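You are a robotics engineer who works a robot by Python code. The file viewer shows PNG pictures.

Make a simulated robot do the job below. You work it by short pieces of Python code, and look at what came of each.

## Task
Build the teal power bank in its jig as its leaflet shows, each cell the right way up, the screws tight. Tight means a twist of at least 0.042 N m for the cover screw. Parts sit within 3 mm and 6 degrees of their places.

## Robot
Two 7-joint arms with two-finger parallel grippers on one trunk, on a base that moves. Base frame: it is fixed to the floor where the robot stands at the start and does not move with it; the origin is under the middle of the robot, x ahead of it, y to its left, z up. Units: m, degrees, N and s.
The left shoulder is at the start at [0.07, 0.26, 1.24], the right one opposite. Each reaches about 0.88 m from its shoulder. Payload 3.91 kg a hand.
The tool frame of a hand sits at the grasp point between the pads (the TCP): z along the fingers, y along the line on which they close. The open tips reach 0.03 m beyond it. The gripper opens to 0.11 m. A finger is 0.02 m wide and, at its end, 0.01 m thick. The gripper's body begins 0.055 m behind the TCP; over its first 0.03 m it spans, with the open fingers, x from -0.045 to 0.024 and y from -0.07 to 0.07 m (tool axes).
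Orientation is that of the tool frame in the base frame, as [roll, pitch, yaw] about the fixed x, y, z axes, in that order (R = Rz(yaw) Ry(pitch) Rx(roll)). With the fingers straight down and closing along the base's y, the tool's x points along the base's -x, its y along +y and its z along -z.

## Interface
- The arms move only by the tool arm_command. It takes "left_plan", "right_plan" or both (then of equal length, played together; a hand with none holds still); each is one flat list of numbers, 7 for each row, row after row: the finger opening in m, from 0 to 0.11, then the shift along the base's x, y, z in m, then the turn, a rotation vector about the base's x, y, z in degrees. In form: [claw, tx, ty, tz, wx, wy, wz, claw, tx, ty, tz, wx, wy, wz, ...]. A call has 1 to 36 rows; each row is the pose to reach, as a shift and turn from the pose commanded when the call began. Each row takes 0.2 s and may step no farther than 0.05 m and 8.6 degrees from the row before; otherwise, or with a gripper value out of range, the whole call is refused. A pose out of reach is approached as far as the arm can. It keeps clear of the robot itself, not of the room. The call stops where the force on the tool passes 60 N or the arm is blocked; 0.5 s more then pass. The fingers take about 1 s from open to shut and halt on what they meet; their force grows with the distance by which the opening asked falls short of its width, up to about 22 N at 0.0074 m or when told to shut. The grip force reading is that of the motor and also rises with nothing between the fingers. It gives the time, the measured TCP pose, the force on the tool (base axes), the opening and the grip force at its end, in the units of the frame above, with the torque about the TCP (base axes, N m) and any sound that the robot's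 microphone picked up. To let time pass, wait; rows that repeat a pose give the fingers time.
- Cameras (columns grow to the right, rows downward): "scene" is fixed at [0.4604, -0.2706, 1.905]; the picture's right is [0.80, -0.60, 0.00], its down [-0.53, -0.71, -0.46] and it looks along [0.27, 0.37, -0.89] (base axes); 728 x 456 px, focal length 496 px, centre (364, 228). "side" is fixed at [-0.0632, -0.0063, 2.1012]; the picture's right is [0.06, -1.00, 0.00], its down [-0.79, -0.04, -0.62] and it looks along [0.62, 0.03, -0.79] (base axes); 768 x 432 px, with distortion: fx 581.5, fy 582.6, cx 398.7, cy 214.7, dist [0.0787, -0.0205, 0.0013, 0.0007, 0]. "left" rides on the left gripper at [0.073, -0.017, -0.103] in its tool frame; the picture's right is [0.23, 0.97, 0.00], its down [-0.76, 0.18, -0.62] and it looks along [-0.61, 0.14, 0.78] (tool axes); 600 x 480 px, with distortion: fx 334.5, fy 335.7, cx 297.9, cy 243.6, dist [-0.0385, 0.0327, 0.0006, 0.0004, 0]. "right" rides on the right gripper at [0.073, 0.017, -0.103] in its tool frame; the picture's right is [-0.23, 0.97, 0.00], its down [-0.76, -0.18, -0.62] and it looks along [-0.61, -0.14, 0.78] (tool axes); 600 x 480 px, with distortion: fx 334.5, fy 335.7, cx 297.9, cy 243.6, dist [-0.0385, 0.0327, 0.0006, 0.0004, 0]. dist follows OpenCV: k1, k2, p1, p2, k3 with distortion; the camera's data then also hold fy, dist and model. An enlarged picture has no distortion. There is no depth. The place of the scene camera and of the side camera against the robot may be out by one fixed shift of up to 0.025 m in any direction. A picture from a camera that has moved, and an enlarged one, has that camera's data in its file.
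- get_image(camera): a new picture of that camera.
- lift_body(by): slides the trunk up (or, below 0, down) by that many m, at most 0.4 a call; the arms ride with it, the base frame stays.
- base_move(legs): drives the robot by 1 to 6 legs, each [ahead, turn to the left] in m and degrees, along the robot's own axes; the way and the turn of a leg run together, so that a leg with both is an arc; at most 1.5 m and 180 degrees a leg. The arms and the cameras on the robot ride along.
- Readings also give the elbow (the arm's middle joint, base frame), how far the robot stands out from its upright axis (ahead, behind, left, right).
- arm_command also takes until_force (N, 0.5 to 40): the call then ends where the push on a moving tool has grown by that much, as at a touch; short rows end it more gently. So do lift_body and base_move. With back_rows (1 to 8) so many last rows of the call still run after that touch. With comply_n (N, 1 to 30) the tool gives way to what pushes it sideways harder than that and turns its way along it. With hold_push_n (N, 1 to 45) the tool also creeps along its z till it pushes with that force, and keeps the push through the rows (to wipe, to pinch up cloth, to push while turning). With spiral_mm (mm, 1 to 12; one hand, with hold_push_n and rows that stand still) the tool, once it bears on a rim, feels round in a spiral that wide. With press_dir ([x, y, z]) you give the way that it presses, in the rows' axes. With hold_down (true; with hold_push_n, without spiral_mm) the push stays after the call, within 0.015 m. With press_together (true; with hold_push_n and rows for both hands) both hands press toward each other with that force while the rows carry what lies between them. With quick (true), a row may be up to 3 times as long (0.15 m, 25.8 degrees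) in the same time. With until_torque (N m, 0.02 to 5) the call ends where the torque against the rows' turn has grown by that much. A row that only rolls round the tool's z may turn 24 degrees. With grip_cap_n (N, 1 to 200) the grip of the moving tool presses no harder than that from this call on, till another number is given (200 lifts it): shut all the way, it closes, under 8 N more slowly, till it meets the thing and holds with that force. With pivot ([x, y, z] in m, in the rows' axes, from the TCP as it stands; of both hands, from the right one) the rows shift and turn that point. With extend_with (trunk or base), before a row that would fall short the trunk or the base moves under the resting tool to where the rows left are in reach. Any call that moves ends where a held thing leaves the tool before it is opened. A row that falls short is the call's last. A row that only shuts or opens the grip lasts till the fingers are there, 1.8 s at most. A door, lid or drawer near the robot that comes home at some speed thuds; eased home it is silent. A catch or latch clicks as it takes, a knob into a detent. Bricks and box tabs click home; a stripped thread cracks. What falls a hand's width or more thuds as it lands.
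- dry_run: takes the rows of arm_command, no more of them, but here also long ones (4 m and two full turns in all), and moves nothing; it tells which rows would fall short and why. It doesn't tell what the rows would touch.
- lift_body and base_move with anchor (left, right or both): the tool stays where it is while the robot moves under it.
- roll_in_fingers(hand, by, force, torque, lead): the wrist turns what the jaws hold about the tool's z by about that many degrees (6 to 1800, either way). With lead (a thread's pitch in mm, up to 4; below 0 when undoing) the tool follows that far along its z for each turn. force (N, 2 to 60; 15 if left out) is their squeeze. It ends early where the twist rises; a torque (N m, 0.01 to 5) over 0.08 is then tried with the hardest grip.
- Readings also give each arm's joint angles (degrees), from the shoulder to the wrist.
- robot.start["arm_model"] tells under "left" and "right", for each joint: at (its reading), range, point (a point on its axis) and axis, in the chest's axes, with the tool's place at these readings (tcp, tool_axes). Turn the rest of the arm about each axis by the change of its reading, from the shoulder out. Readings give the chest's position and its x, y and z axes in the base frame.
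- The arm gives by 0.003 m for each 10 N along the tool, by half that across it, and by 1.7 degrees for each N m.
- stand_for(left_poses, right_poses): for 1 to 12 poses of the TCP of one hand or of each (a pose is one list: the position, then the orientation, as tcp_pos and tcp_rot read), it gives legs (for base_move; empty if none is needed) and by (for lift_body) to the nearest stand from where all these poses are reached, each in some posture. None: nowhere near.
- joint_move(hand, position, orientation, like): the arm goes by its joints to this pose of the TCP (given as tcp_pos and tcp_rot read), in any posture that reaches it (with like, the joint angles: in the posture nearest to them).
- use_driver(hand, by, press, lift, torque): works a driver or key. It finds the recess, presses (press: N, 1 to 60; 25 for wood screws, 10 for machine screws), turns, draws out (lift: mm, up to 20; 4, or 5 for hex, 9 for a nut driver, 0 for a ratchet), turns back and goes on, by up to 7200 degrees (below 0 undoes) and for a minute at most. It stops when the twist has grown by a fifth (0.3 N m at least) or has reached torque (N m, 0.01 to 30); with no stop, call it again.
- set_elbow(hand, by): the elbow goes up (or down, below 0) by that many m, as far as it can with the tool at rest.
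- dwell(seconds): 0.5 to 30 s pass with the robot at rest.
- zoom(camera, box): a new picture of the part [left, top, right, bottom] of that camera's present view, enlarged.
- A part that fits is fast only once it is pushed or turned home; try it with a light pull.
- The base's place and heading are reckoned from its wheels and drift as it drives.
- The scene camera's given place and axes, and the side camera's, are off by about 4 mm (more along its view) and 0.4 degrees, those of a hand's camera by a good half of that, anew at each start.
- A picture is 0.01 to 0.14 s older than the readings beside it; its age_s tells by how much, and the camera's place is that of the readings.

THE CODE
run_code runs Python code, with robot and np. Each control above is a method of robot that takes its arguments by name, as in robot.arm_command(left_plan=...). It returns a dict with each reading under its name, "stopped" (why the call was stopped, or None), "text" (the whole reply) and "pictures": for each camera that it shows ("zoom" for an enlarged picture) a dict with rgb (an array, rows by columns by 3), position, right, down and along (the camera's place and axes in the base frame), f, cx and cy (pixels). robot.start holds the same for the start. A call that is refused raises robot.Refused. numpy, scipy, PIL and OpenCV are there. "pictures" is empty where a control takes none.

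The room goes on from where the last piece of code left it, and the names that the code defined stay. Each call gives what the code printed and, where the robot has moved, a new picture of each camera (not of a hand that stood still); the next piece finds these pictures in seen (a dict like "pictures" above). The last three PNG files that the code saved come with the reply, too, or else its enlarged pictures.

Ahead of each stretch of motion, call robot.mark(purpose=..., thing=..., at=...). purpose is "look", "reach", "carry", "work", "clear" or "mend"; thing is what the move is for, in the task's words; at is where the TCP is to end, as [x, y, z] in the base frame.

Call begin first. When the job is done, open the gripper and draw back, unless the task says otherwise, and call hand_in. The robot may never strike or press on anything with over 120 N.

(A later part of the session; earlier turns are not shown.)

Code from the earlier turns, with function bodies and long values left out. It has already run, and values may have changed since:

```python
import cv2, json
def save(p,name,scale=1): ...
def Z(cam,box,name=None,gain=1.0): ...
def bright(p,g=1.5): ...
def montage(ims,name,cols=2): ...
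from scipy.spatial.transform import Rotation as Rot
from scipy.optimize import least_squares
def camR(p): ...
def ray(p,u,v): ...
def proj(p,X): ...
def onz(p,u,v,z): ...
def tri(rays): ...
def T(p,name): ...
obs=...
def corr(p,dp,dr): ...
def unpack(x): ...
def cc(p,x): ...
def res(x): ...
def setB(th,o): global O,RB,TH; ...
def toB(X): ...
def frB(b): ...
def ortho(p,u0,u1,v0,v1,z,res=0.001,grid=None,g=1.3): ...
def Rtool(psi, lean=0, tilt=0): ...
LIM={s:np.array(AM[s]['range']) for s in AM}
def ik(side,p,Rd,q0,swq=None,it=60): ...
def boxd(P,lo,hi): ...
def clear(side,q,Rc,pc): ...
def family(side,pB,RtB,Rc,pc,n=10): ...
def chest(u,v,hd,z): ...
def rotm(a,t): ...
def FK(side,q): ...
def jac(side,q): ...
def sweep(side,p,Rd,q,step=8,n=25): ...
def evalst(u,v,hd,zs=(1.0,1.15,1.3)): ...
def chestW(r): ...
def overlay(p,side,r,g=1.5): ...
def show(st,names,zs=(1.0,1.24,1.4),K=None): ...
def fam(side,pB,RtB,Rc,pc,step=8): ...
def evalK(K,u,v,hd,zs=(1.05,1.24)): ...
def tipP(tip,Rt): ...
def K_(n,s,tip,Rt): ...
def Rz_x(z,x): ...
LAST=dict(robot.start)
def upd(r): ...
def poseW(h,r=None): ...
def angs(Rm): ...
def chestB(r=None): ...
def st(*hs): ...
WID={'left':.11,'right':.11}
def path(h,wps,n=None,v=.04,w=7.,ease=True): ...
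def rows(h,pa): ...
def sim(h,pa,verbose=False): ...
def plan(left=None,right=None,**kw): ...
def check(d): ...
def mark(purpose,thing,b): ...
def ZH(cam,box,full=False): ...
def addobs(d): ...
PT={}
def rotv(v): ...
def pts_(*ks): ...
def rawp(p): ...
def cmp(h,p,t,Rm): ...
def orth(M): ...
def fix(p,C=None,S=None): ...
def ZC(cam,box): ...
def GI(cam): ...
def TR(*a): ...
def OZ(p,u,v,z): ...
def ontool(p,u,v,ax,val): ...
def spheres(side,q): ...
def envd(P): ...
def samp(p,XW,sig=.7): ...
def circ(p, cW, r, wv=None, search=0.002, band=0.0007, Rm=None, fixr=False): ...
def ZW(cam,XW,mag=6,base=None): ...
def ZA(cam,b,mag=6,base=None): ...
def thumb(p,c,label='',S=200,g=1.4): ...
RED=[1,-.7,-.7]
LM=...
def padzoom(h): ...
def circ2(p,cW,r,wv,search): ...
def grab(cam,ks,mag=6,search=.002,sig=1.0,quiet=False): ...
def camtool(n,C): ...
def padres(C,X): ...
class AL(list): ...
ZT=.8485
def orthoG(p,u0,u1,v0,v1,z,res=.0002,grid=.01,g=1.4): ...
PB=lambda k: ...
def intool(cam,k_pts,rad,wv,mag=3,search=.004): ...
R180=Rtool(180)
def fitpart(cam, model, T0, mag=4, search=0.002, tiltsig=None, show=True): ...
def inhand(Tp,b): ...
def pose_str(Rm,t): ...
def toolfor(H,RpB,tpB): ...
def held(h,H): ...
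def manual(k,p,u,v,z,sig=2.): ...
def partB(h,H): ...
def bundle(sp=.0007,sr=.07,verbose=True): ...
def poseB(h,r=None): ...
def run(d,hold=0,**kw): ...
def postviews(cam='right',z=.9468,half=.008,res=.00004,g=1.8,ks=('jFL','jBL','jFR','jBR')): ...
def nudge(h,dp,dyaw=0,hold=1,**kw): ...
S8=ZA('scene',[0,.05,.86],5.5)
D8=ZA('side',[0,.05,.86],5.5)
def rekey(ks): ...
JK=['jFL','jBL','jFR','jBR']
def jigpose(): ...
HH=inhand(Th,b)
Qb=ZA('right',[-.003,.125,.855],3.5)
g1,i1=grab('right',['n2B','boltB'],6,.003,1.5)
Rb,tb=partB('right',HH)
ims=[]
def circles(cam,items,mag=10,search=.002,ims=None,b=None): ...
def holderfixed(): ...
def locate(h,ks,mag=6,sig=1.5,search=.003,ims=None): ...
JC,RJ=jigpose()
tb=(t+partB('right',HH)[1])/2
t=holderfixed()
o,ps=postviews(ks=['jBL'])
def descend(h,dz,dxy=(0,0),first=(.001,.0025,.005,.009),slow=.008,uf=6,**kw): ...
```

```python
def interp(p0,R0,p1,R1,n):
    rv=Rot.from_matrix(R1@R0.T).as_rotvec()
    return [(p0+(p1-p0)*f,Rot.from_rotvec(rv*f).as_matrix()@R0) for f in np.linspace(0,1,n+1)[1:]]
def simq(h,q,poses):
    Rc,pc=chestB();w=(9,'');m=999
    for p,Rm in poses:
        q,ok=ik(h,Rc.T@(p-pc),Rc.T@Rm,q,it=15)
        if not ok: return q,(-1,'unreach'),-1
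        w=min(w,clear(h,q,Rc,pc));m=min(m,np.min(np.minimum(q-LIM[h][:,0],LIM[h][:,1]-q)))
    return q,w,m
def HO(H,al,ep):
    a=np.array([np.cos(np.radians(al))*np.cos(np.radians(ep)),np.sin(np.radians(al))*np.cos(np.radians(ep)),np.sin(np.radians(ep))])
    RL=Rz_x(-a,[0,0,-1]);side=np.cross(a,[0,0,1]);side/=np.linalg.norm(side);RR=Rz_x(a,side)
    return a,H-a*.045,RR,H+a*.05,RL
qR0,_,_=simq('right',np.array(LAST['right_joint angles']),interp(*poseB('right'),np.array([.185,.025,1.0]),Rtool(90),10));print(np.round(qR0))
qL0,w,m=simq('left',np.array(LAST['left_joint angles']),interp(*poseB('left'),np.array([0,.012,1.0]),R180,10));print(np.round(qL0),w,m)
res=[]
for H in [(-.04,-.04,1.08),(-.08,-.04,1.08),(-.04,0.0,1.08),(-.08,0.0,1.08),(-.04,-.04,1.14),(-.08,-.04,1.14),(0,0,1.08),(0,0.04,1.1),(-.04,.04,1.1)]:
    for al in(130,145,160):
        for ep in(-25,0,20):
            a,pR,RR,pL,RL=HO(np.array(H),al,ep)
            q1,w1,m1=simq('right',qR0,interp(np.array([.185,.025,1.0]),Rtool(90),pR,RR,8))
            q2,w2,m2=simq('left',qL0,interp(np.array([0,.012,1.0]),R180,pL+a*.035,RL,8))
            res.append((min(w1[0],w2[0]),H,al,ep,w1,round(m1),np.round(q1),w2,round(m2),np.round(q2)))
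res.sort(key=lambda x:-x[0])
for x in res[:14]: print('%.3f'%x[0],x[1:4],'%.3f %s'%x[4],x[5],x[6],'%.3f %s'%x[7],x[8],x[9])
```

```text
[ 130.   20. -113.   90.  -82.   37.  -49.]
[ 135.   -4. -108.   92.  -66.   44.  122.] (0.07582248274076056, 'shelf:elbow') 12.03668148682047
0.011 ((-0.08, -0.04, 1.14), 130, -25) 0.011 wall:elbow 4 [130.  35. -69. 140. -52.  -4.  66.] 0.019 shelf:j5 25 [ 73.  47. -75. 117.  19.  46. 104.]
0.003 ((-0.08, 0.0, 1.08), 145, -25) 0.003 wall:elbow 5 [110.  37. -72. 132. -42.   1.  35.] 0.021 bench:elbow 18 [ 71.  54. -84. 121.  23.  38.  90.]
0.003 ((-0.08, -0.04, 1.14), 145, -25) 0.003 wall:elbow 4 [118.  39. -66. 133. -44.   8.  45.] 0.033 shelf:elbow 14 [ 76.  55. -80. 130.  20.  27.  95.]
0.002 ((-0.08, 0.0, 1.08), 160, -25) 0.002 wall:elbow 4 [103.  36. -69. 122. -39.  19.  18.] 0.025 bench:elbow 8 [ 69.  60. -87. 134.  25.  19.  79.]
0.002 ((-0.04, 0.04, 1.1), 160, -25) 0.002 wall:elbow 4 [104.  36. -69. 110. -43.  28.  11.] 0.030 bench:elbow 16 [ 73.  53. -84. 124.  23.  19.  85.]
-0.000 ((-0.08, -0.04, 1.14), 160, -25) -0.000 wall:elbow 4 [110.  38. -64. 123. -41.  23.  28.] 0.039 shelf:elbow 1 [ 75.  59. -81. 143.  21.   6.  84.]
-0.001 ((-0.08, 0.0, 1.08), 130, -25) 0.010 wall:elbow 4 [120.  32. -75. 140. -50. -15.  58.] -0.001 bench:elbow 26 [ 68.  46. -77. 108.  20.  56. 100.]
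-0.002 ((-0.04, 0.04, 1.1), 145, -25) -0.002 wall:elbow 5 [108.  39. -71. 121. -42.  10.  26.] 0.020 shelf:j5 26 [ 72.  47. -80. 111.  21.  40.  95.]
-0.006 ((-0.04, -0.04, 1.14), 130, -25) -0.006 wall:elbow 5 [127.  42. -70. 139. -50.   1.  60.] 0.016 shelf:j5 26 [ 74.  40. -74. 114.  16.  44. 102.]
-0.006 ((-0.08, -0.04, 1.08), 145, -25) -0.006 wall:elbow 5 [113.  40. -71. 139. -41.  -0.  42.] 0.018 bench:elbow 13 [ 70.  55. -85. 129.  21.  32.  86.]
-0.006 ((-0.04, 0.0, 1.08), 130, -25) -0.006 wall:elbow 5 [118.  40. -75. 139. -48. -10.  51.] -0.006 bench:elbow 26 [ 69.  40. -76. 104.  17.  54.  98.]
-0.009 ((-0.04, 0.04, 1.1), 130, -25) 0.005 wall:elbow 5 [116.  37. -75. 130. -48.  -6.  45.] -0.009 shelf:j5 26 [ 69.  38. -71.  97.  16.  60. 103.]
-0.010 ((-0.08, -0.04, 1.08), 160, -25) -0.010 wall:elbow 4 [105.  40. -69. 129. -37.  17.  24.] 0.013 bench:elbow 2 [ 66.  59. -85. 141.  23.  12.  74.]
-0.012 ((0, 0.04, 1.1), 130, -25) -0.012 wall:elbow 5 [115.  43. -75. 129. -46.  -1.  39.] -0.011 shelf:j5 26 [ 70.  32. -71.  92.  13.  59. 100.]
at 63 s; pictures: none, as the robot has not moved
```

```python
def HO2(H,al,ep,ph,ps):
    # cell axis a (plus end in the right hand -> free end); right hand pitched down by ph from a; ps: pick azimuth of the camera side
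    a=np.array([np.cos(np.radians(al))*np.cos(np.radians(ep)),np.sin(np.radians(al))*np.cos(np.radians(ep)),np.sin(np.radians(ep))])
    RL=Rz_x(-a,[0,0,-1]);Rc_=Rz_x(a,[0,0,1]);RR=Rc_@Rot.from_euler('y',-ph,degrees=True).as_matrix()
    return a,H-a*.022-RR[:,2]*.025,RR,H+a*.05,RL
qnow=np.array(LAST['right_joint angles']);res=[]
for ph in(35,45):
  for ps in(150,180):
    Rk=Rtool(ps,ph);worst=(9,'')
    for c in[(.135,.025),(.285,.025),(.285,-.03)]:
        pk=tipP([c[0],c[1],.901],Rk);q0,w0,m0=simq('right',qnow,interp(*poseB('right'),pk+[0,0,.07],Rk,8)+[(pk,Rk)]);print(ph,ps,c,np.round(q0),w0,round(m0))
    pk=tipP([.185,.025,.901],Rk)+[0,0,.06];q0,w0,m0=simq('right',qnow,interp(*poseB('right'),pk,Rk,8))
    for H in [(-.04,-.04,1.06),(-.04,0.0,1.06),(0,0,1.06),(0,0.04,1.06),(-.04,.04,1.06),(-.08,0,1.06),(0,0,1.11),(-.04,0,1.11)]:
        for al in(145,160,175):
            for ep in(-15,0):
                a,pR,RR,pL,RL=HO2(np.array(H),al,ep,ph,ps)
                q1,w1,m1=simq('right',q0,interp(pk,Rk,pR,RR,8))
                q2,w2,m2=simq('left',qL0,interp(np.array([0,.012,1.0]),R180,pL+a*.035,RL,8))
                res.append((min(w1[0],w2[0]),H,al,ep,ph,ps,w1,round(m1),np.round(q1),w2,round(m2),np.round(q2)))
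res.sort(key=lambda x:-x[0])
for x in res[:16]: print('%.3f'%x[0],x[1:6],'%.3f %s'%x[6],x[7],x[8],'%.3f %s'%x[9],x[10],x[11])
```

```text
35 150 (0.135, 0.025) [ 129.  -17. -140.   83.  -80.   47. -104.] (0.08492722712023937, 'shelf:j6') 1
35 150 (0.285, 0.025) [ 133.   -2. -146.   79.  -83.   39. -123.] (-1, 'unreach') -1
35 150 (0.285, -0.03) [ 130.    4. -143.   96.  -79.   32. -108.] (0.10101294881482295, 'bench:cam') 1
35 180 (0.135, 0.025) [ 131.   -8. -126.  101.  -80.   24. -112.] (0.10099085218639783, 'bench:cam') 1
35 180 (0.285, 0.025) [ 129.    8. -136.  100.  -78.   14. -128.] (0.10094979104087101, 'bench:cam') 3
35 180 (0.285, -0.03) [ 132.   13. -133.  114.  -80.   11. -120.] (0.10093267964035138, 'bench:cam') 1
45 150 (0.135, 0.025) [ 136.  -22. -142.   81.  -83.   53. -114.] (-1, 'unreach') -1
45 150 (0.285, 0.025) [ 133.   -8. -146.   83.  -83.   40. -121.] (-1, 'unreach') -1
45 150 (0.285, -0.03) [ 137.   -2. -146.   96.  -83.   35. -113.] (-1, 'unreach') -1
45 180 (0.135, 0.025) [ 132.  -17. -132.  101.  -80.   25. -109.] (0.07439579222050843, 'bench:cam') 1
45 180 (0.285, 0.025) [ 128.    1. -139.  101.  -81.   10. -122.] (0.07435380771496083, 'bench:cam') 1
45 180 (0.285, -0.03) [ 132.    5. -138.  116.  -81.    9. -113.] (0.07434447540018443, 'bench:cam') 1
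0.043 ((-0.08, 0, 1.06), 160, 0, 45, 150) 0.043 wall:elbow 3 [123.  30. -89. 117. -41.  28. -69.] 0.044 shelf:elbow 9 [ 93.  66. -88. 135.  -1.  17.  94.]
0.043 ((-0.08, 0, 1.06), 160, 0, 45, 180) 0.043 wall:elbow 4 [121.  30. -85. 117. -44.  27. -69.] 0.044 shelf:elbow 9 [ 93.  66. -88. 135.  -1.  17.  94.]
0.042 ((-0.04, 0.04, 1.06), 175, 0, 45, 150) 0.054 wall:elbow 1 [120.  27. -93.  97. -45.  48. -96.] 0.042 shelf:elbow 5 [ 93.  61. -87. 139.  -3.  -6.  95.]
0.042 ((-0.04, 0.04, 1.06), 175, 0, 45, 180) 0.054 wall:elbow 4 [118.  26. -89.  97. -50.  47. -98.] 0.042 shelf:elbow 5 [ 93.  61. -87. 139.  -3.  -6.  95.]
0.037 ((-0.04, 0.04, 1.06), 160, 0, 45, 150) 0.037 wall:elbow 2 [122.  31. -92. 108. -42.  34. -79.] 0.037 shelf:elbow 18 [ 93.  58. -88. 125.  -1.  20.  94.]
0.037 ((-0.04, 0.04, 1.06), 160, 0, 45, 180) 0.037 wall:elbow 4 [120.  31. -88. 108. -46.  33. -80.] 0.037 shelf:elbow 18 [ 93.  58. -88. 125.  -1.  20.  94.]
0.036 ((-0.08, 0, 1.06), 160, -15, 35, 150) 0.061 wall:elbow 4 [126.  27. -89. 114. -45.  31. -69.] 0.036 shelf:elbow 8 [ 77.  64. -89. 135.  16.  18.  83.]
0.036 ((-0.08, 0, 1.06), 160, -15, 35, 180) 0.060 wall:elbow 4 [123.  27. -84. 114. -50.  31. -70.] 0.036 shelf:elbow 8 [ 77.  64. -89. 135.  16.  18.  83.]
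0.036 ((-0.08, 0, 1.06), 160, -15, 45, 150) 0.088 shelf:j6 2 [131.  21. -91. 109. -52.  37. -71.] 0.036 shelf:elbow 8 [ 77.  64. -89. 135.  16.  18.  83.]
0.036 ((-0.08, 0, 1.06), 160, -15, 45, 180) 0.097 wall:elbow 3 [129.  21. -87. 109. -56.  37. -72.] 0.036 shelf:elbow 8 [ 77.  64. -89. 135.  16.  18.  83.]
0.036 ((-0.04, 0, 1.11), 160, -15, 35, 150) 0.051 wall:elbow 4 [131.  30. -89. 107. -49.  42. -74.] 0.036 shelf:elbow 11 [ 83.  57. -83. 133.  12.  11.  90.]
0.036 ((-0.04, 0, 1.11), 160, -15, 35, 180) 0.050 wall:elbow 4 [127.  30. -83. 107. -54.  41. -76.] 0.036 shelf:elbow 11 [ 83.  57. -83. 133.  12.  11.  90.]
0.036 ((-0.04, 0, 1.11), 160, -15, 45, 180) 0.089 wall:elbow 2 [134.  24. -88. 102. -61.  46. -80.] 0.036 shelf:elbow 11 [ 83.  57. -83. 133.  12.  11.  90.]
0.035 ((-0.04, 0.04, 1.06), 175, -15, 35, 150) 0.071 wall:elbow 4 [124.  24. -95.  95. -49.  49. -98.] 0.035 shelf:elbow 5 [ 74.  58. -86. 138.  17.  -4.  76.]
0.035 ((-0.04, 0.04, 1.06), 175, -15, 35, 180) 0.072 wall:elbow 4 [ 121.   23.  -89.   94.  -56.   48. -101.] 0.035 shelf:elbow 5 [ 74.  58. -86. 138.  17.  -4.  76.]
0.035 ((-0.04, 0.04, 1.06), 175, -15, 45, 180) 0.108 wall:elbow 3 [ 128.   18.  -95.   91.  -61.   50. -104.] 0.035 shelf:elbow 5 [ 74.  58. -86. 138.  17.  -4.  76.]
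at 63 s; pictures: none, as the robot has not moved
```

```python
OBST={}
for i,k in enumerate(JK): c=PB(k);OBST[k]=(np.array([c[0]-.0035,c[1]-.0035,.85]),np.array([c[0]+.0035,c[1]+.0035,.947]))
for i in range(8): c=PB('c%d'%i);OBST['c%d'%i]=(np.array([c[0]-.009,c[1]-.009,.85]),np.array([c[0]+.009,c[1]+.009,.9135]))
OBST['shell']=(np.array([-.26,.197,.85]),np.array([-.122,.298,.936]))
def envd(P):
    d={'wall':.429-P[:,0],'shelf':boxd(P,np.array([-1,.224,1.106]),np.array([.5,.5,1.6])),'bench':boxd(P,np.array([-1,-.078,0]),np.array([.5,.5,ZT]))}
    for k,(lo,hi) in OBST.items(): d[k]=boxd(P,lo,hi)
    return d
def check(d,dry=True):
    Rc,pc=chestB();N=len(next(iter(d.values())));q={h:np.array(LAST[h+'_joint angles']) for h in('left','right')}
    worst={h:(9,'',0) for h in d};bad={h:[] for h in d};inter=(9,)
    for i in range(N):
        for h in d:
            p,Rm,_=d[h][i];q[h],ok=ik(h,Rc.T@(p-pc),Rc.T@Rm,q[h]);c=clear(h,q[h],Rc,pc)
            if not ok: bad[h].append(i)
            if c[0]<worst[h][0]: worst[h]=(round(c[0],3),c[1],i)
        (A,na),(B_,nb)=spheres('left',q['left']),spheres('right',q['right'])
        D=np.linalg.norm(A[:,None,:3]-B_[None,:,:3],axis=2)-A[:,None,3]-B_[None,:,3];a,b=np.unravel_index(D.argmin(),D.shape)
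        if D.min()<inter[0]: inter=(round(float(D.min()),3),na[a],nb[b],i)
    for h in d: print('sim',h,N,'rows, worst',worst[h],'end q',np.round(q[h]),'unreached',bad[h])
    print('arms',inter)
    if dry: print('dry:',robot.dry_run(**{h+'_plan':rows(h,d[h]) for h in d})['text'])
PH=36;Rk=Rtool(180,PH);XK=np.array([.004,0,.03])
def pickpose(k): c=PB(k);return np.array([c[0],c[1],.9135-.021])-Rk@XK
def HO3(H,al,ep):
    # H = middle of the cell; a from plus end (right hand) to minus end (left hand)
    a=np.array([np.cos(np.radians(al))*np.cos(np.radians(ep)),np.sin(np.radians(al))*np.cos(np.radians(ep)),np.sin(np.radians(ep))])
    RL=Rz_x(-a,[0,0,-1]);RR=Rz_x(a,[0,0,1])@Rot.from_euler('y',-PH,degrees=True).as_matrix()
    return a,H-a*(.0325-.021)-RR@XK,RR,H+a*(.0325-.018+.03),RL
res=[]
pk=pickpose('c2')+[0,0,.06];q0,w0,m0=simq('right',qnow,interp(*poseB('right'),pk+[0,0,.05],Rk,8)+[(pk,Rk)])
for H in [(-.06,0.0,1.06),(-.04,.02,1.06),(-.06,.02,1.06),(-.08,.02,1.06),(-.06,.02,1.09),(-.03,.03,1.08)]:
    for al in(160,168):
        for ep in(-12,-6):
            a,pR,RR,pL,RL=HO3(np.array(H),al,ep)
            q1,w1,m1=simq('right',q0,interp(pk,Rk,pR,RR,8));q2,w2,m2=simq('left',qL0,interp(np.array([0,.012,1.05]),R180,pL+a*.035,RL,8)[2:])
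            res.append((min(w1[0],w2[0]),H,al,ep,w1,round(m1),np.round(q1),w2,round(m2),np.round(q2)))
res.sort(key=lambda x:-x[0])
for x in res[:8]: print('%.3f'%x[0],x[1:4],'%.3f %s'%x[4],x[5],x[6],'%.3f %s'%x[7],x[8],x[9])
a,pR,RR,pL,RL=HO3(np.array([-.06,.02,1.06]),164,-8);print(Rk.T@[0,0,-1],RR.T@a)
```

```text
0.045 ((-0.08, 0.02, 1.06), 168, -6) 0.047 wall:elbow 5 [116.  28. -84. 108. -44.  34. -81.] 0.045 shelf:elbow 5 [ 86.  67. -87. 139.   5.   7.  89.]
0.043 ((-0.06, 0.02, 1.09), 168, -6) 0.043 wall:elbow 5 [119.  29. -83. 105. -47.  39. -83.] 0.044 shelf:elbow 7 [ 90.  63. -85. 137.   3.   3.  94.]
0.043 ((-0.08, 0.02, 1.06), 168, -12) 0.066 wall:elbow 5 [120.  24. -85. 106. -49.  36. -82.] 0.043 shelf:elbow 5 [ 79.  65. -87. 138.  13.   7.  83.]
0.042 ((-0.08, 0.02, 1.06), 160, -6) 0.042 wall:elbow 5 [118.  29. -84. 114. -43.  26. -72.] 0.043 shelf:elbow 12 [ 86.  65. -88. 131.   5.  20.  90.]
0.042 ((-0.06, 0.02, 1.09), 168, -12) 0.063 wall:elbow 5 [122.  26. -84. 102. -52.  42. -85.] 0.042 shelf:elbow 6 [ 83.  62. -84. 138.  10.   3.  88.]
0.040 ((-0.08, 0.02, 1.06), 160, -12) 0.061 wall:elbow 5 [121.  26. -85. 111. -48.  30. -72.] 0.040 shelf:elbow 11 [ 80.  63. -88. 131.  12.  20.  86.]
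0.039 ((-0.06, 0.02, 1.09), 160, -12) 0.057 wall:elbow 5 [124.  27. -84. 107. -51.  35. -75.] 0.039 shelf:elbow 13 [ 83.  60. -85. 130.  10.  16.  91.]
0.039 ((-0.06, 0.02, 1.06), 168, -12) 0.055 wall:elbow 5 [120.  27. -86. 106. -49.  38. -84.] 0.039 shelf:elbow 6 [ 78.  62. -86. 137.  12.   5.  82.]
[0.5878 0.     0.809 ] [0.5878 0.     0.809 ]
at 63 s; pictures: none, as the robot has not moved
```

```python
a,pR,RR,pL,RL=HO3(np.array([-.06,.02,1.075]),165,-10)
p,Rm=poseB('right')
mark('clear','cell holder',p+[0,0,.05])
r=run({'right':[(p,Rm,.07),(p,Rm,.074),(p+[0,0,.008],Rm,.074),(p+[0,0,.03],Rm,.074),(p+[0,0,.06],Rm,.074)]})
pk=pickpose('c2');pl0,_=poseB('left')
mark('reach','cell',pk)
d=plan(right=[([.01,0,1.0],Rm),([.12,.015,1.02],Rtool(180,12),.05),(pk+[0,0,.06],Rk,.034),(pk+[0,0,.03],Rk,.034,.015)],
       left=[(pl0+[0,0,.05],Rtool(180,5),.07),(pL+a*.04,RL,.045)]);check(d)
r=run(d);st()
```

```text
sim left 17 rows, worst (0.078, 'shelf:j5', 13) end q [ 91.  63. -97. 135.  14.  10.  88.] unreached []
sim right 17 rows, worst (0.037, 'jBR:cam', 16) end q [ 133.    2. -133.  101.  -79.   19. -124.] unreached []
arms (0.047, 'motor', 'cam', 0)
dry: every row is in reach
left tcp [-140.4   40.3 1060. ] tip [-111.8   32.7 1065.2] psi/lean/tilt [165.   100.     0.04] w 0.0453 g 0.0 F [0.1, 0.8, 0.0] M [0.03, 0.01, 0.04] 
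   q [92.7, 62.3, -98.0, 135.3, 14.5, 9.0, 88.3] clr 0.079 shelf:elbow
right tcp [220.3  24.8 949.9] tip [237.8  24.7 925.5] psi/lean/tilt [-179.99   35.6     0.2 ] w 0.0339 g 0.0 F [-1.3, -0.6, 0.0] M [0.02, -0.02, -0.03] 
   q [135.0, 0.8, -136.4, 100.8, -75.4, 21.5, -124.1] clr 0.039 jBR:cam
   t 68.7 stopped None chest [-0.206 -0.39   1.03 ]
at 69 s; pictures: scene, right, left, side
```

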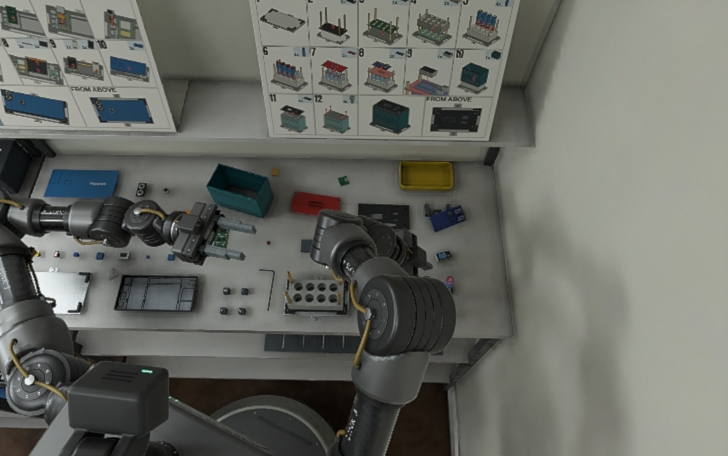

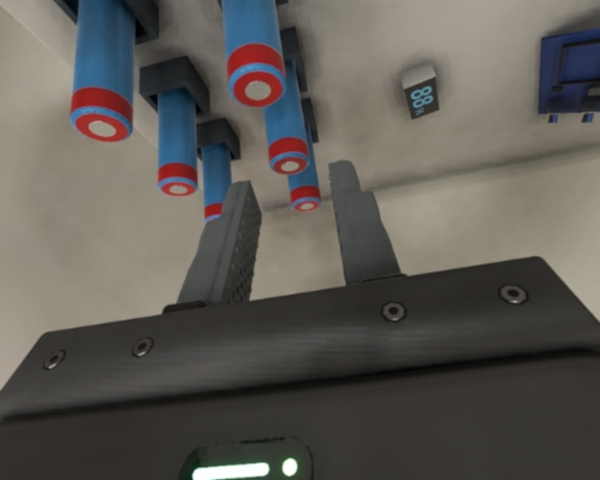

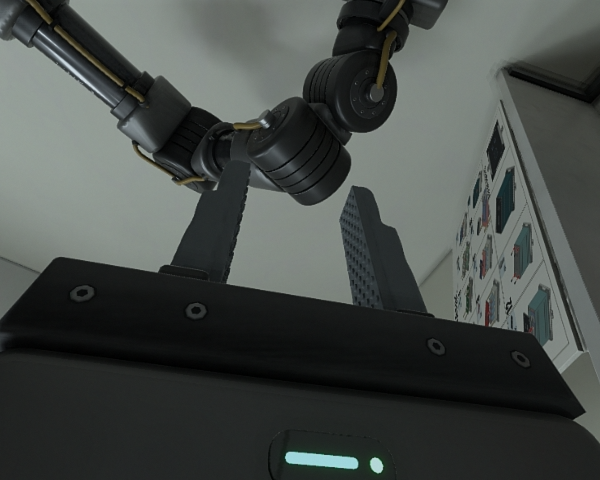

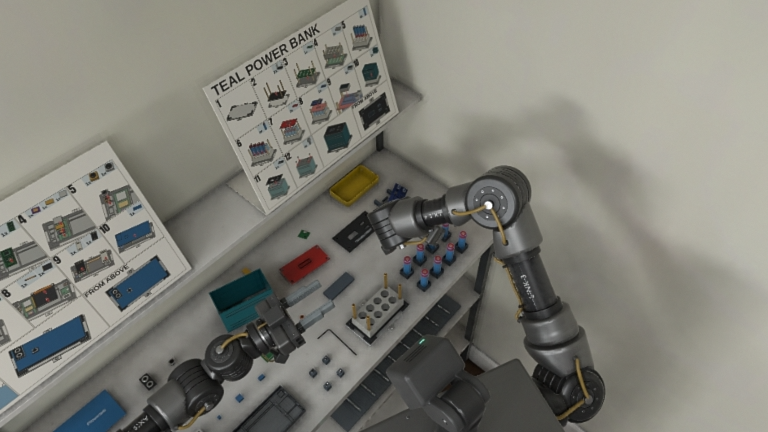

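```python
rekey(JK);ims=[]
HK=['h%d'%i for i in range(8)]   # 0-3 back row left to right, 4-7 front row
for i,k in enumerate(HK): PT[k]=frB([.0008+(-.0375+.025*(i%4)),-.0005+(.0125 if i<4 else -.0125),.889]);LM[k]=(.0098,[1,1,1]);obs[k]=[]
def addfixed(ks,ims=None,sig=.5,search=.002):
    for cam in('scene','side'):
        for k,o in zip(ks,circles(cam,[(PT[k],*LM[k]) for k in ks],10,search,ims)):
            if o: o[0]['sig']=sig;obs[k].append((o[0],*o[1]['uv']))
    print({k:len(obs[k]) for k in ks})
addfixed(HK+JK,ims)
locate('right',['c1','c2','c3','c5','c6'],4,1.5,.003,ims);bundle();st('right');pts_(*HK);pts_(*JK)
montage(ims,'a.png',9)
pk=pickpose('c2')
r=run({'right':path('right',[(pk,Rk,.034,.012)])+[(pk,Rk,.02),(pk,Rk,.006)]},hold=2);st('right')
```

```text
{'h0': 2, 'h1': 2, 'h2': 2, 'h3': 2, 'h4': 2, 'h5': 2, 'h6': 2, 'h7': 2, 'jFL': 2, 'jBL': 2, 'jFR': 2, 'jBR': 1}
located by 5 of 5
chi2 149.5 dof 310 O [0.6056 0.086  0.    ] TH -37.98 ep0 [-0.604   0.2313  0.1705]
scene [  2.83 -11.04  14.93   0.31  -0.14   0.13] +- [1.77 1.99 1.22 0.1  0.09 0.06]
side [-7.44 -4.95 15.73  0.36 -0.06  0.2 ] +- [2.28 2.19 1.51 0.09 0.09 0.06]
left [ 0.14 -1.07 -3.29 -0.04 -0.    0.05] +- [0.3  0.37 0.72 0.08 0.09 0.07]
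right [ 1.46 -0.17 -0.55 -0.14 -0.3   0.38] +- [0.22 0.33 0.6  0.08 0.07 0.06]
stop rms [0.49 0.48 0.44 0.01 0.01 0.02]
right tcp [220.5  25.2 949.3] tip [238.   25.1 924.9] psi/lean/tilt [-179.99   35.59    0.2 ] w 0.0339 g 0.0 F [-1.3, -0.6, 0.0] M [0.02, -0.02, -0.03] 
   q [135.0, 0.8, -136.4, 100.8, -75.4, 21.5, -124.1] clr 0.039 jBR:cam
   t 68.7 stopped None chest [-0.206 -0.39   1.03 ]
h0 [-37.   11.8 890. ]; h1 [-12.   11.8 890. ]; h2 [ 13.   11.7 890. ]; h3 [ 37.9  11.7 889.8]; h4 [-37.1 -13.1 889.9]; h5 [-12.1 -13.2 890.1]; h6 [ 12.9 -13.3 890. ]; h7 [ 37.9 -13.3 890. ]; 
jFL [-52.4 -22.4 947.1]; jBL [-52.4  21.7 947. ]; jFR [ 53.5 -22.2 946.8]; jBR [ 53.8  21.9 946.7]; 
right tcp [221.6  25.3 919. ] tip [239.4  25.3 894.8] psi/lean/tilt [179.96  36.2   -0.2 ] w 0.0171 g 22.2 F [-0.8, -0.2, -0.3] M [0.01, -0.01, -0.02] 
   q [131.8, 0.6, -136.7, 102.6, -74.5, 17.8, -120.2] clr 0.019 jBR:cam
   t 71.1 stopped None chest [-0.206 -0.39   1.03 ]
at 71 s; pictures: scene, right, side, a.png
```

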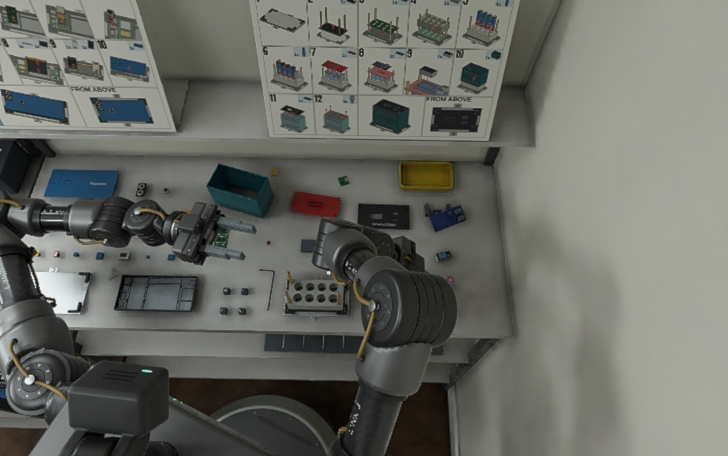

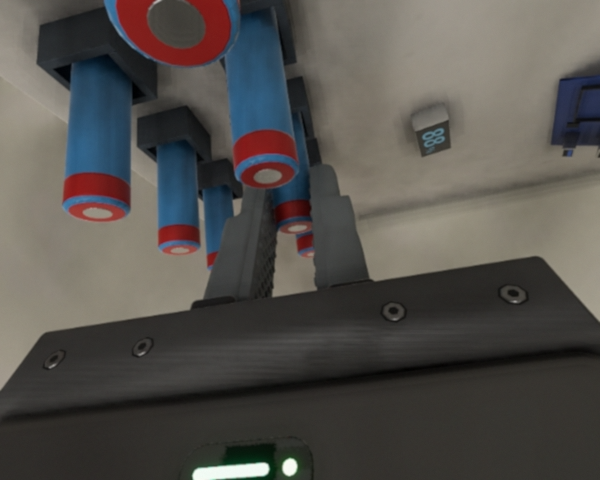

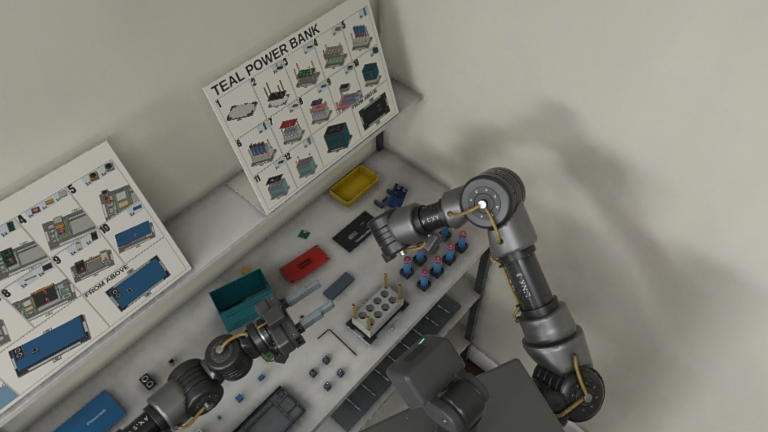

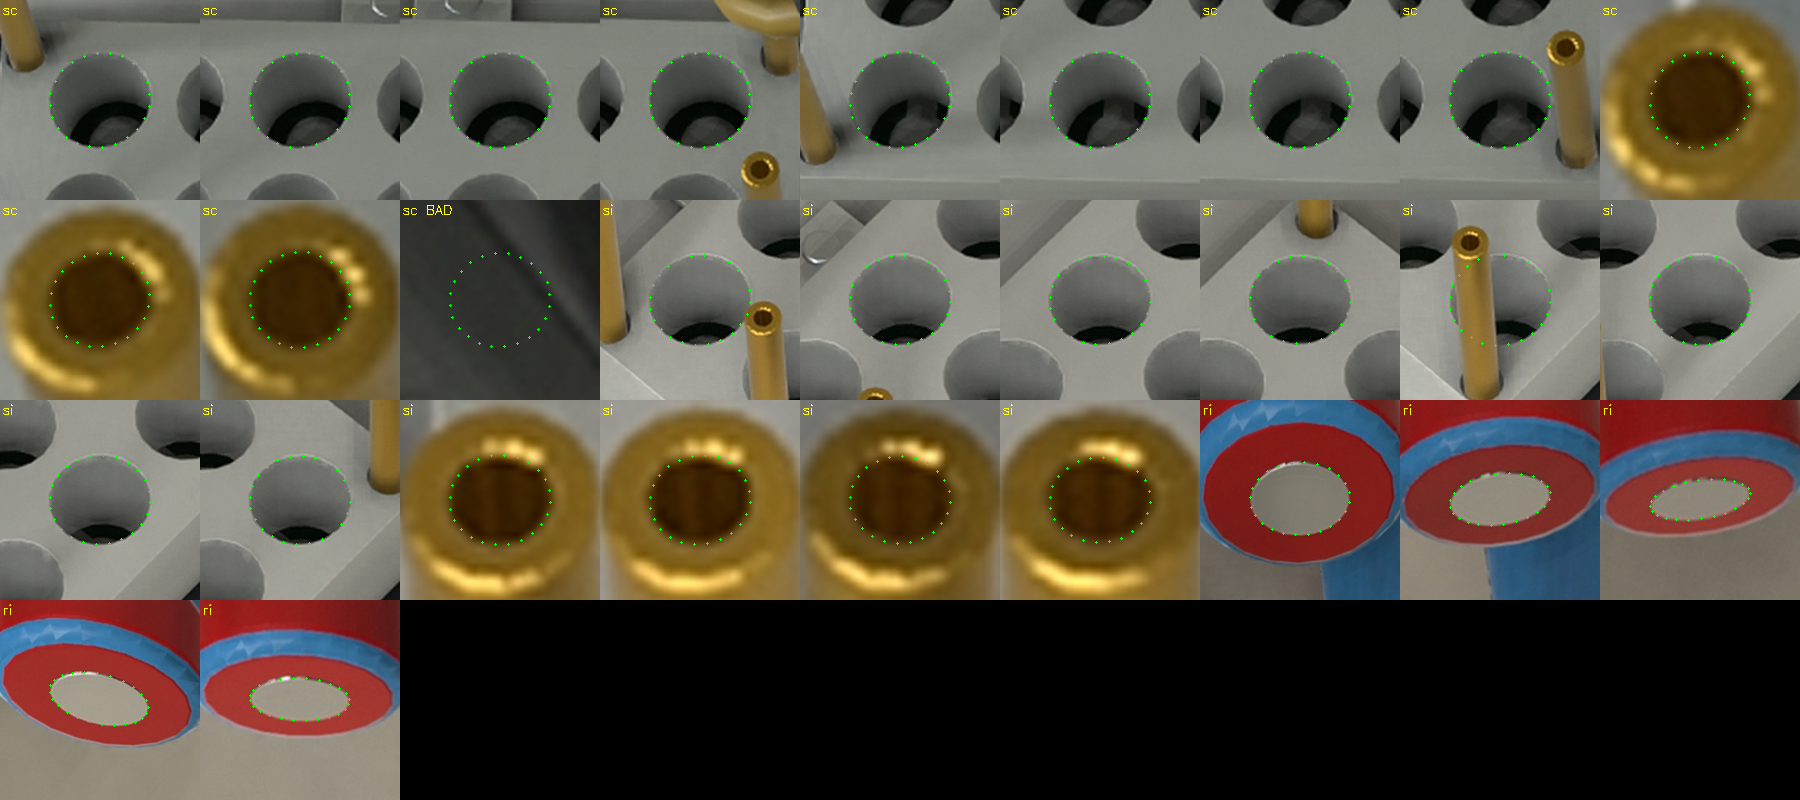

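```python
def cell_in(h,top,axis):
    p,Rm=poseB(h);return Rm.T@(top-p),Rm.T@axis
def cellcheck(pa,CH):
    w=(9,'',0)
    for i,(p,Rm,_) in enumerate(pa):
        P_=np.array([p+Rm@(CH[0]+CH[1]*s) for s in(.009,.03,.056)])
        for k,dd in envd(P_).items():
            if k!='bench' and dd.min()-.0125<w[0]: w=(round(dd.min()-.0125,3),k,i)
    print('cell clearance',w)
locate('right',['c1','c5','c6'],4,1.5,.003);st('right')
CR=cell_in('right',PB('c2'),np.array([0,0,-1.]));print(CR);OBST.pop('c2')
p,Rm=poseB('right')
mark('carry','cell',pR)
d=plan(right=[(p+[0,0,.025],Rm,None,.02),(p+[0,0,.075],Rm),([.17,.02,1.06],Rtool(177,10)),(pR-a*.03,RR),(pR,RR,None,.02)],w=7.5);check(d);cellcheck(d['right'],CR)
r=run(d);st()
p,Rm=poseB('right');E=p+Rm@(CR[0]+CR[1]*.065);print('minus end',E,'axis',Rm@CR[1],a)
Lq=ZA('left',E,3);montage([bright(Lq,2),bright(ZA('right',E,2.5),1.5),bright(ZA('scene',E,6)),bright(ZA('side',E,6))],'a.png')
```

```text
located by 3 of 3
right tcp [221.6  24.8 919.1] tip [239.3  24.9 894.9] psi/lean/tilt [179.95  36.2   -0.19] w 0.0171 g 22.2 F [-0.8, -0.2, -0.3] M [0.01, -0.01, -0.02] 
   q [131.8, 0.6, -136.7, 102.6, -74.5, 17.8, -120.2] clr 0.019 jBR:cam
   t 71.1 stopped None chest [-0.206 -0.39   1.03 ]
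(array([-0.0084,  0.0007,  0.0119]), array([ 0.5905, -0.0042,  0.807 ]))
sim right 17 rows, worst (0.023, 'jBR:cam', 0) end q [122.  28. -85. 106. -48.  37. -80.] unreached []
arms (0.211, 'body', 'body', 16)
dry: every row is in reach
cell clearance (np.float64(0.028), 'c3', 0)
left tcp [-139.8   40.6 1059.6] tip [-111.2   33.  1064.9] psi/lean/tilt [165.09 100.1    0.02] w 0.0453 g 0.1 F [1.1, -0.8, 0.3] M [0.01, 0.03, 0.01] 
   q [92.7, 62.3, -97.9, 135.3, 14.5, 9.0, 88.3] clr 0.079 shelf:elbow
right tcp [ -25.6   12.2 1095.4] tip [ -45.7   17.6 1073.9] psi/lean/tilt [165.04 -44.1   -0.1 ] w 0.0171 g 22.2 F [0.6, 0.0, -0.3] M [-0.01, -0.02, -0.01] 
   q [122.8, 27.9, -87.2, 106.2, -45.9, 37.8, -79.7] clr 0.050 wall:elbow
   t 75.0 stopped None chest [-0.206 -0.39   1.029]
minus end [-0.0896  0.0298  1.0701] axis [-0.9533  0.2507 -0.1686] [-0.9513  0.2549 -0.1736]
at 75 s; pictures: scene, right, side, a.png
```

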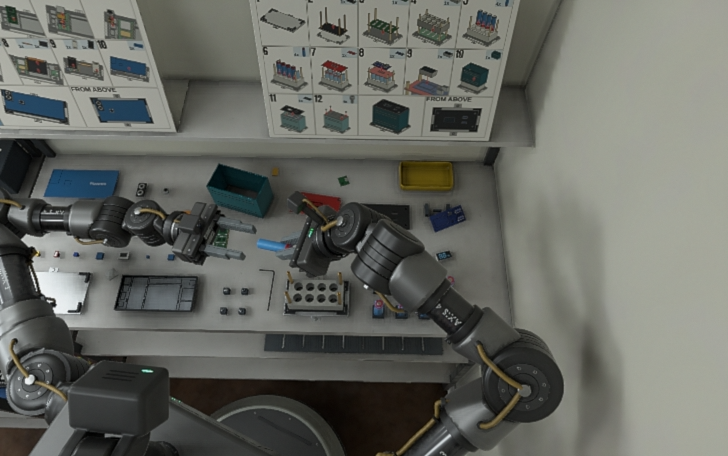

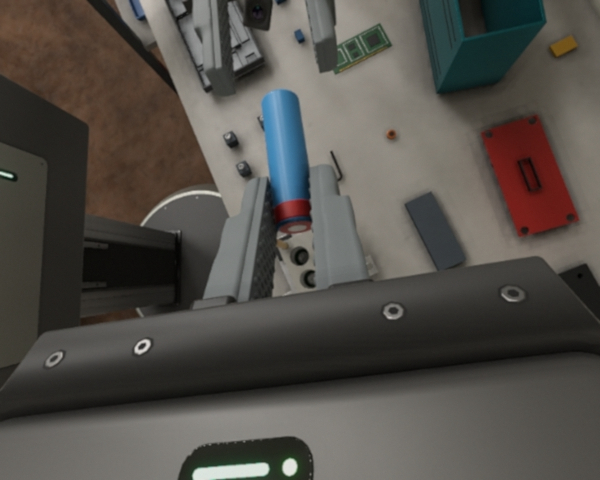

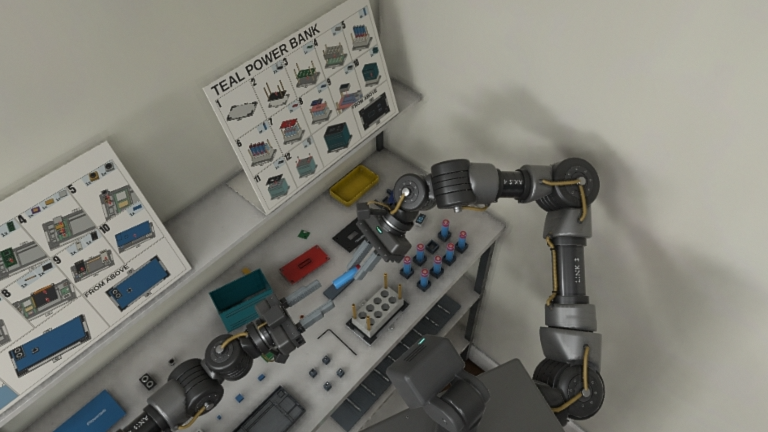

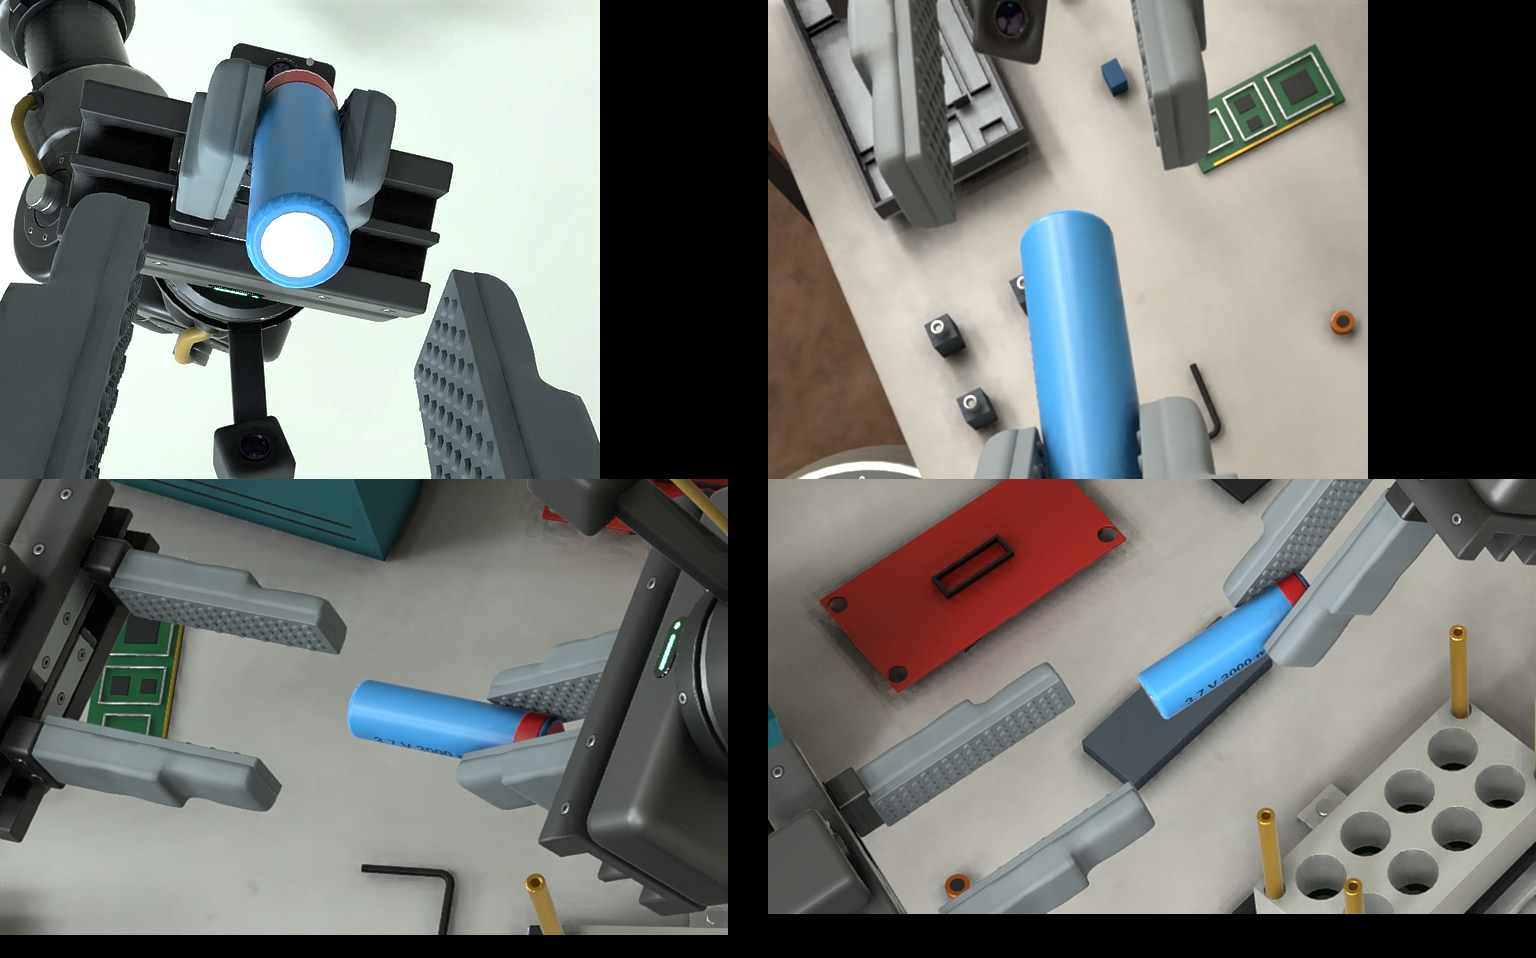

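```python
def samp2(p,px,sig=.7):
    if '_sm' not in p: p['_sm']=cv2.GaussianBlur(p['rgb'].astype(np.float32),(0,0),sig)
    sh=px.shape[:-1];q=(px.reshape(-1,2)-.5).astype(np.float32);n=len(q);pad=(-n)%1000;q=np.vstack([q,np.zeros((pad,2),np.float32)]).reshape(-1,1000,2)
    return cv2.remap(p['_sm'],q[...,0],q[...,1],cv2.INTER_LINEAR,borderMode=cv2.BORDER_REPLICATE).reshape(-1,3)[:n].reshape(sh+(3,))
def edgefit(pics,model,T0,sig,ranges=(.002,.001,.0005),minc=12,draw=None,quiet=False):
    # model(p,R,t) -> list of (X, tangent, outward, wv) in part axes; sig: 6 priors (part axes; m, deg)
    R0,t0=T0;z=np.zeros(6);S=np.r_[sig[:3],np.radians(sig[3:])]
    pose=lambda z:(R0@rotv(z[3:]),t0+R0@z[:3])
    for rg in ranges:
        Rm,t=pose(z);M=[]
        for p in pics:
            Hh,Ww=p['rgb'].shape[:2]
            for X,Tn,On,wv in model(p,Rm,t):
                if len(X)==0: continue
                W=t+X@Rm.T;c=proj(p,W);tt=proj(p,W+1e-4*Tn@Rm.T)-c;oo=proj(p,W+1e-4*On@Rm.T)-c
                n=np.stack([-tt[:,1],tt[:,0]],1);n/=np.linalg.norm(n,axis=1,keepdims=True)+1e-12;n*=np.sign((n*oo).sum(1))[:,None]
                k=p['f']/((W-p['position'])@p['along']);L=max(rg*k.mean(),2.5);s=np.linspace(-L,L,41);e=max(1.,L/15)
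                px=c[:,None]+n[:,None]*s[None,:,None];dI=samp2(p,px+n[:,None]*e)-samp2(p,px-n[:,None]*e)
                g=np.linalg.norm(dI,axis=-1) if wv is None else dI@np.array(wv,float)
                j=g.argmax(1);gm=g.max(1);wg=np.maximum(g-gm[:,None]*.7,0)*(np.abs(np.arange(41)[None]-j[:,None])<7)
                off=(wg*s).sum(1)/np.maximum(wg.sum(1),1e-9)
                ok=(gm>minc)&(j>0)&(j<40)&(c[:,0]>3)&(c[:,0]<Ww-3)&(c[:,1]>3)&(c[:,1]<Hh-3)
                if ok.any(): M.append((p,X[ok],(c+n*off[:,None])[ok],n[ok],k[ok]))
        def res(z):
            Rm,t=pose(z);return np.concatenate([((proj(p,t+X@Rm.T)-uv)*n).sum(1)/np.maximum(k*rg/8,.4) for p,X,uv,n,k in M])
        for it in range(8):
            r=res(z);J=np.stack([(res(z+1e-6*np.eye(6)[i])-r)/1e-6 for i in range(6)],1);w=1/(1+r**2)/4
            Hs=J.T@(J*w[:,None])+np.diag(1/S**2);z=z-np.linalg.solve(Hs,J.T@(w*r)+z/S**2)
    Rm,t=pose(z);r=res(z)
    if not quiet: print('edgefit n',len(r),'inl %.2f'%np.mean(np.abs(r)<1.5),'dz',np.round(z*([1e3]*3+[57.3]*3),2),'+-',np.round(np.sqrt(np.diag(np.linalg.inv(Hs)))*([1e3]*3+[57.3]*3),2))
    if draw is not None:
        for p in pics:
            im=bright(p,1.5).copy()
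            for X,Tn,On,wv in model(p,Rm,t):
                if len(X):
                    for q in proj(p,t+X@Rm.T): cv2.circle(im,(int(q[0]),int(q[1])),1,(0,255,0),-1)
            draw.append(im)
    return Rm,t
def arc(r,z,a0=0,a1=360,n=36,c=(0,0)):
    a=np.radians(np.linspace(a0,a1,n,endpoint=(a1-a0)<360));D=np.stack([np.cos(a),np.sin(a),0*a],1)
    return D*r+[c[0],c[1],z],np.stack([-np.sin(a),np.cos(a),0*a],1),D
def line(A,B,out,n=20,m=.08):
    A=np.array(A,float);B=np.array(B,float);f=np.linspace(m,1-m,n)[:,None];return A+(B-A)*f,np.tile((B-A)/np.linalg.norm(B-A),(n,1)),np.tile(np.array(out,float),(n,1))
CELL=dict(r=.009,band=.0085,disc=.0065,L=.065)
def cellmodel(zs=(.012,.045)):
    # origin at the plus end, z toward the minus end
    def m(p,Rm,t):
        c=Rm.T@(p['position']-t);az=np.degrees(np.arctan2(c[1],c[0]));o=[];r=CELL['r']
        X,Tn,D=arc(r,CELL['band'],az-55,az+55,20);o.append((X,Tn,X*0+[0,0,1],[-1,.3,.7]))
        da=np.degrees(np.arccos(r/np.hypot(c[0],c[1])))
        for sg in(-1,1):
            e=np.array([np.cos(np.radians(az+sg*da)),np.sin(np.radians(az+sg*da)),0]);o.append((*line(e*r+[0,0,zs[0]],e*r+[0,0,zs[1]],e,14),[1,0,-1]))
        if c[2]>.08: o.append((*arc(CELL['disc'],CELL['L']),[-1,0,.8]))
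        if c[2]<-.015: o.append((*arc(.004,0),RED))
        return o
    return m
def cellT(h,CH):
    p,Rm=poseB(h);return RB@Rz_x(Rm@CH[1],Rm[:,0]),frB(p+Rm@CH[0])
# band position from a standing cell
Tc=(RB@Rz_x([0,0,-1],[1,0,0]),PT['c1']);pp=[o[0] for o in obs['c1'] if o[0]['name']=='right'][-2]
pp=fix(pp);c=Tc[0].T@(pp['position']-Tc[1]);e=c*[1,1,0]/np.hypot(c[0],c[1]);zz=np.arange(0,.014,.0001)
I=samp(pp,Tc[1]+(e*.009+zz[:,None]*[0,0,1])@Tc[0].T);g=np.diff(I@[-1,.3,.7]);print('band edges',zz[g.argmin()],zz[g.argmax()]);CELL['band']=zz[g.argmax()]+.00005
Tc=cellT('right',CR);Lq=ZA('left',E,4);c=circ(Lq,Tc[1]+Tc[0][:,2]*.065,.0064,[-1,0,.8],.003,.0008,Tc[0]);print('disc',c['r'],c['rms'],Tc[0].T@(c['X']-Tc[1]))
CELL['disc']=round(c['r'],4)
dr=[];Lq=ZA('left',E-a*.015,3.5);Rq=ZA('right',E-a*.03,2.6)
T1=edgefit([Lq],cellmodel((.03,.06)),Tc,[.003,.003,.003,2,2,.01],draw=dr)
T2=edgefit([Lq,Rq],cellmodel((.03,.06)),Tc,[.003,.003,.003,2,2,.01],draw=dr);montage(dr,'a.png',3)
```

```text
band edges 0.0019 0.0095
disc 0.006408568767452569 1.9302693356293074e-05 [ 0.0009 -0.0001  0.065 ]
edgefit n 70 inl 0.97 dz [ 0.39 -0.4   0.62 -0.15  0.16  0.  ] +- [0.14 0.08 0.43 0.09 0.1  0.01]
edgefit n 152 inl 0.78 dz [ 0.63 -0.51 -0.2  -0.29  0.32  0.  ] +- [0.07 0.05 0.04 0.05 0.06 0.01]
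at 75 s; pictures: a.png
```

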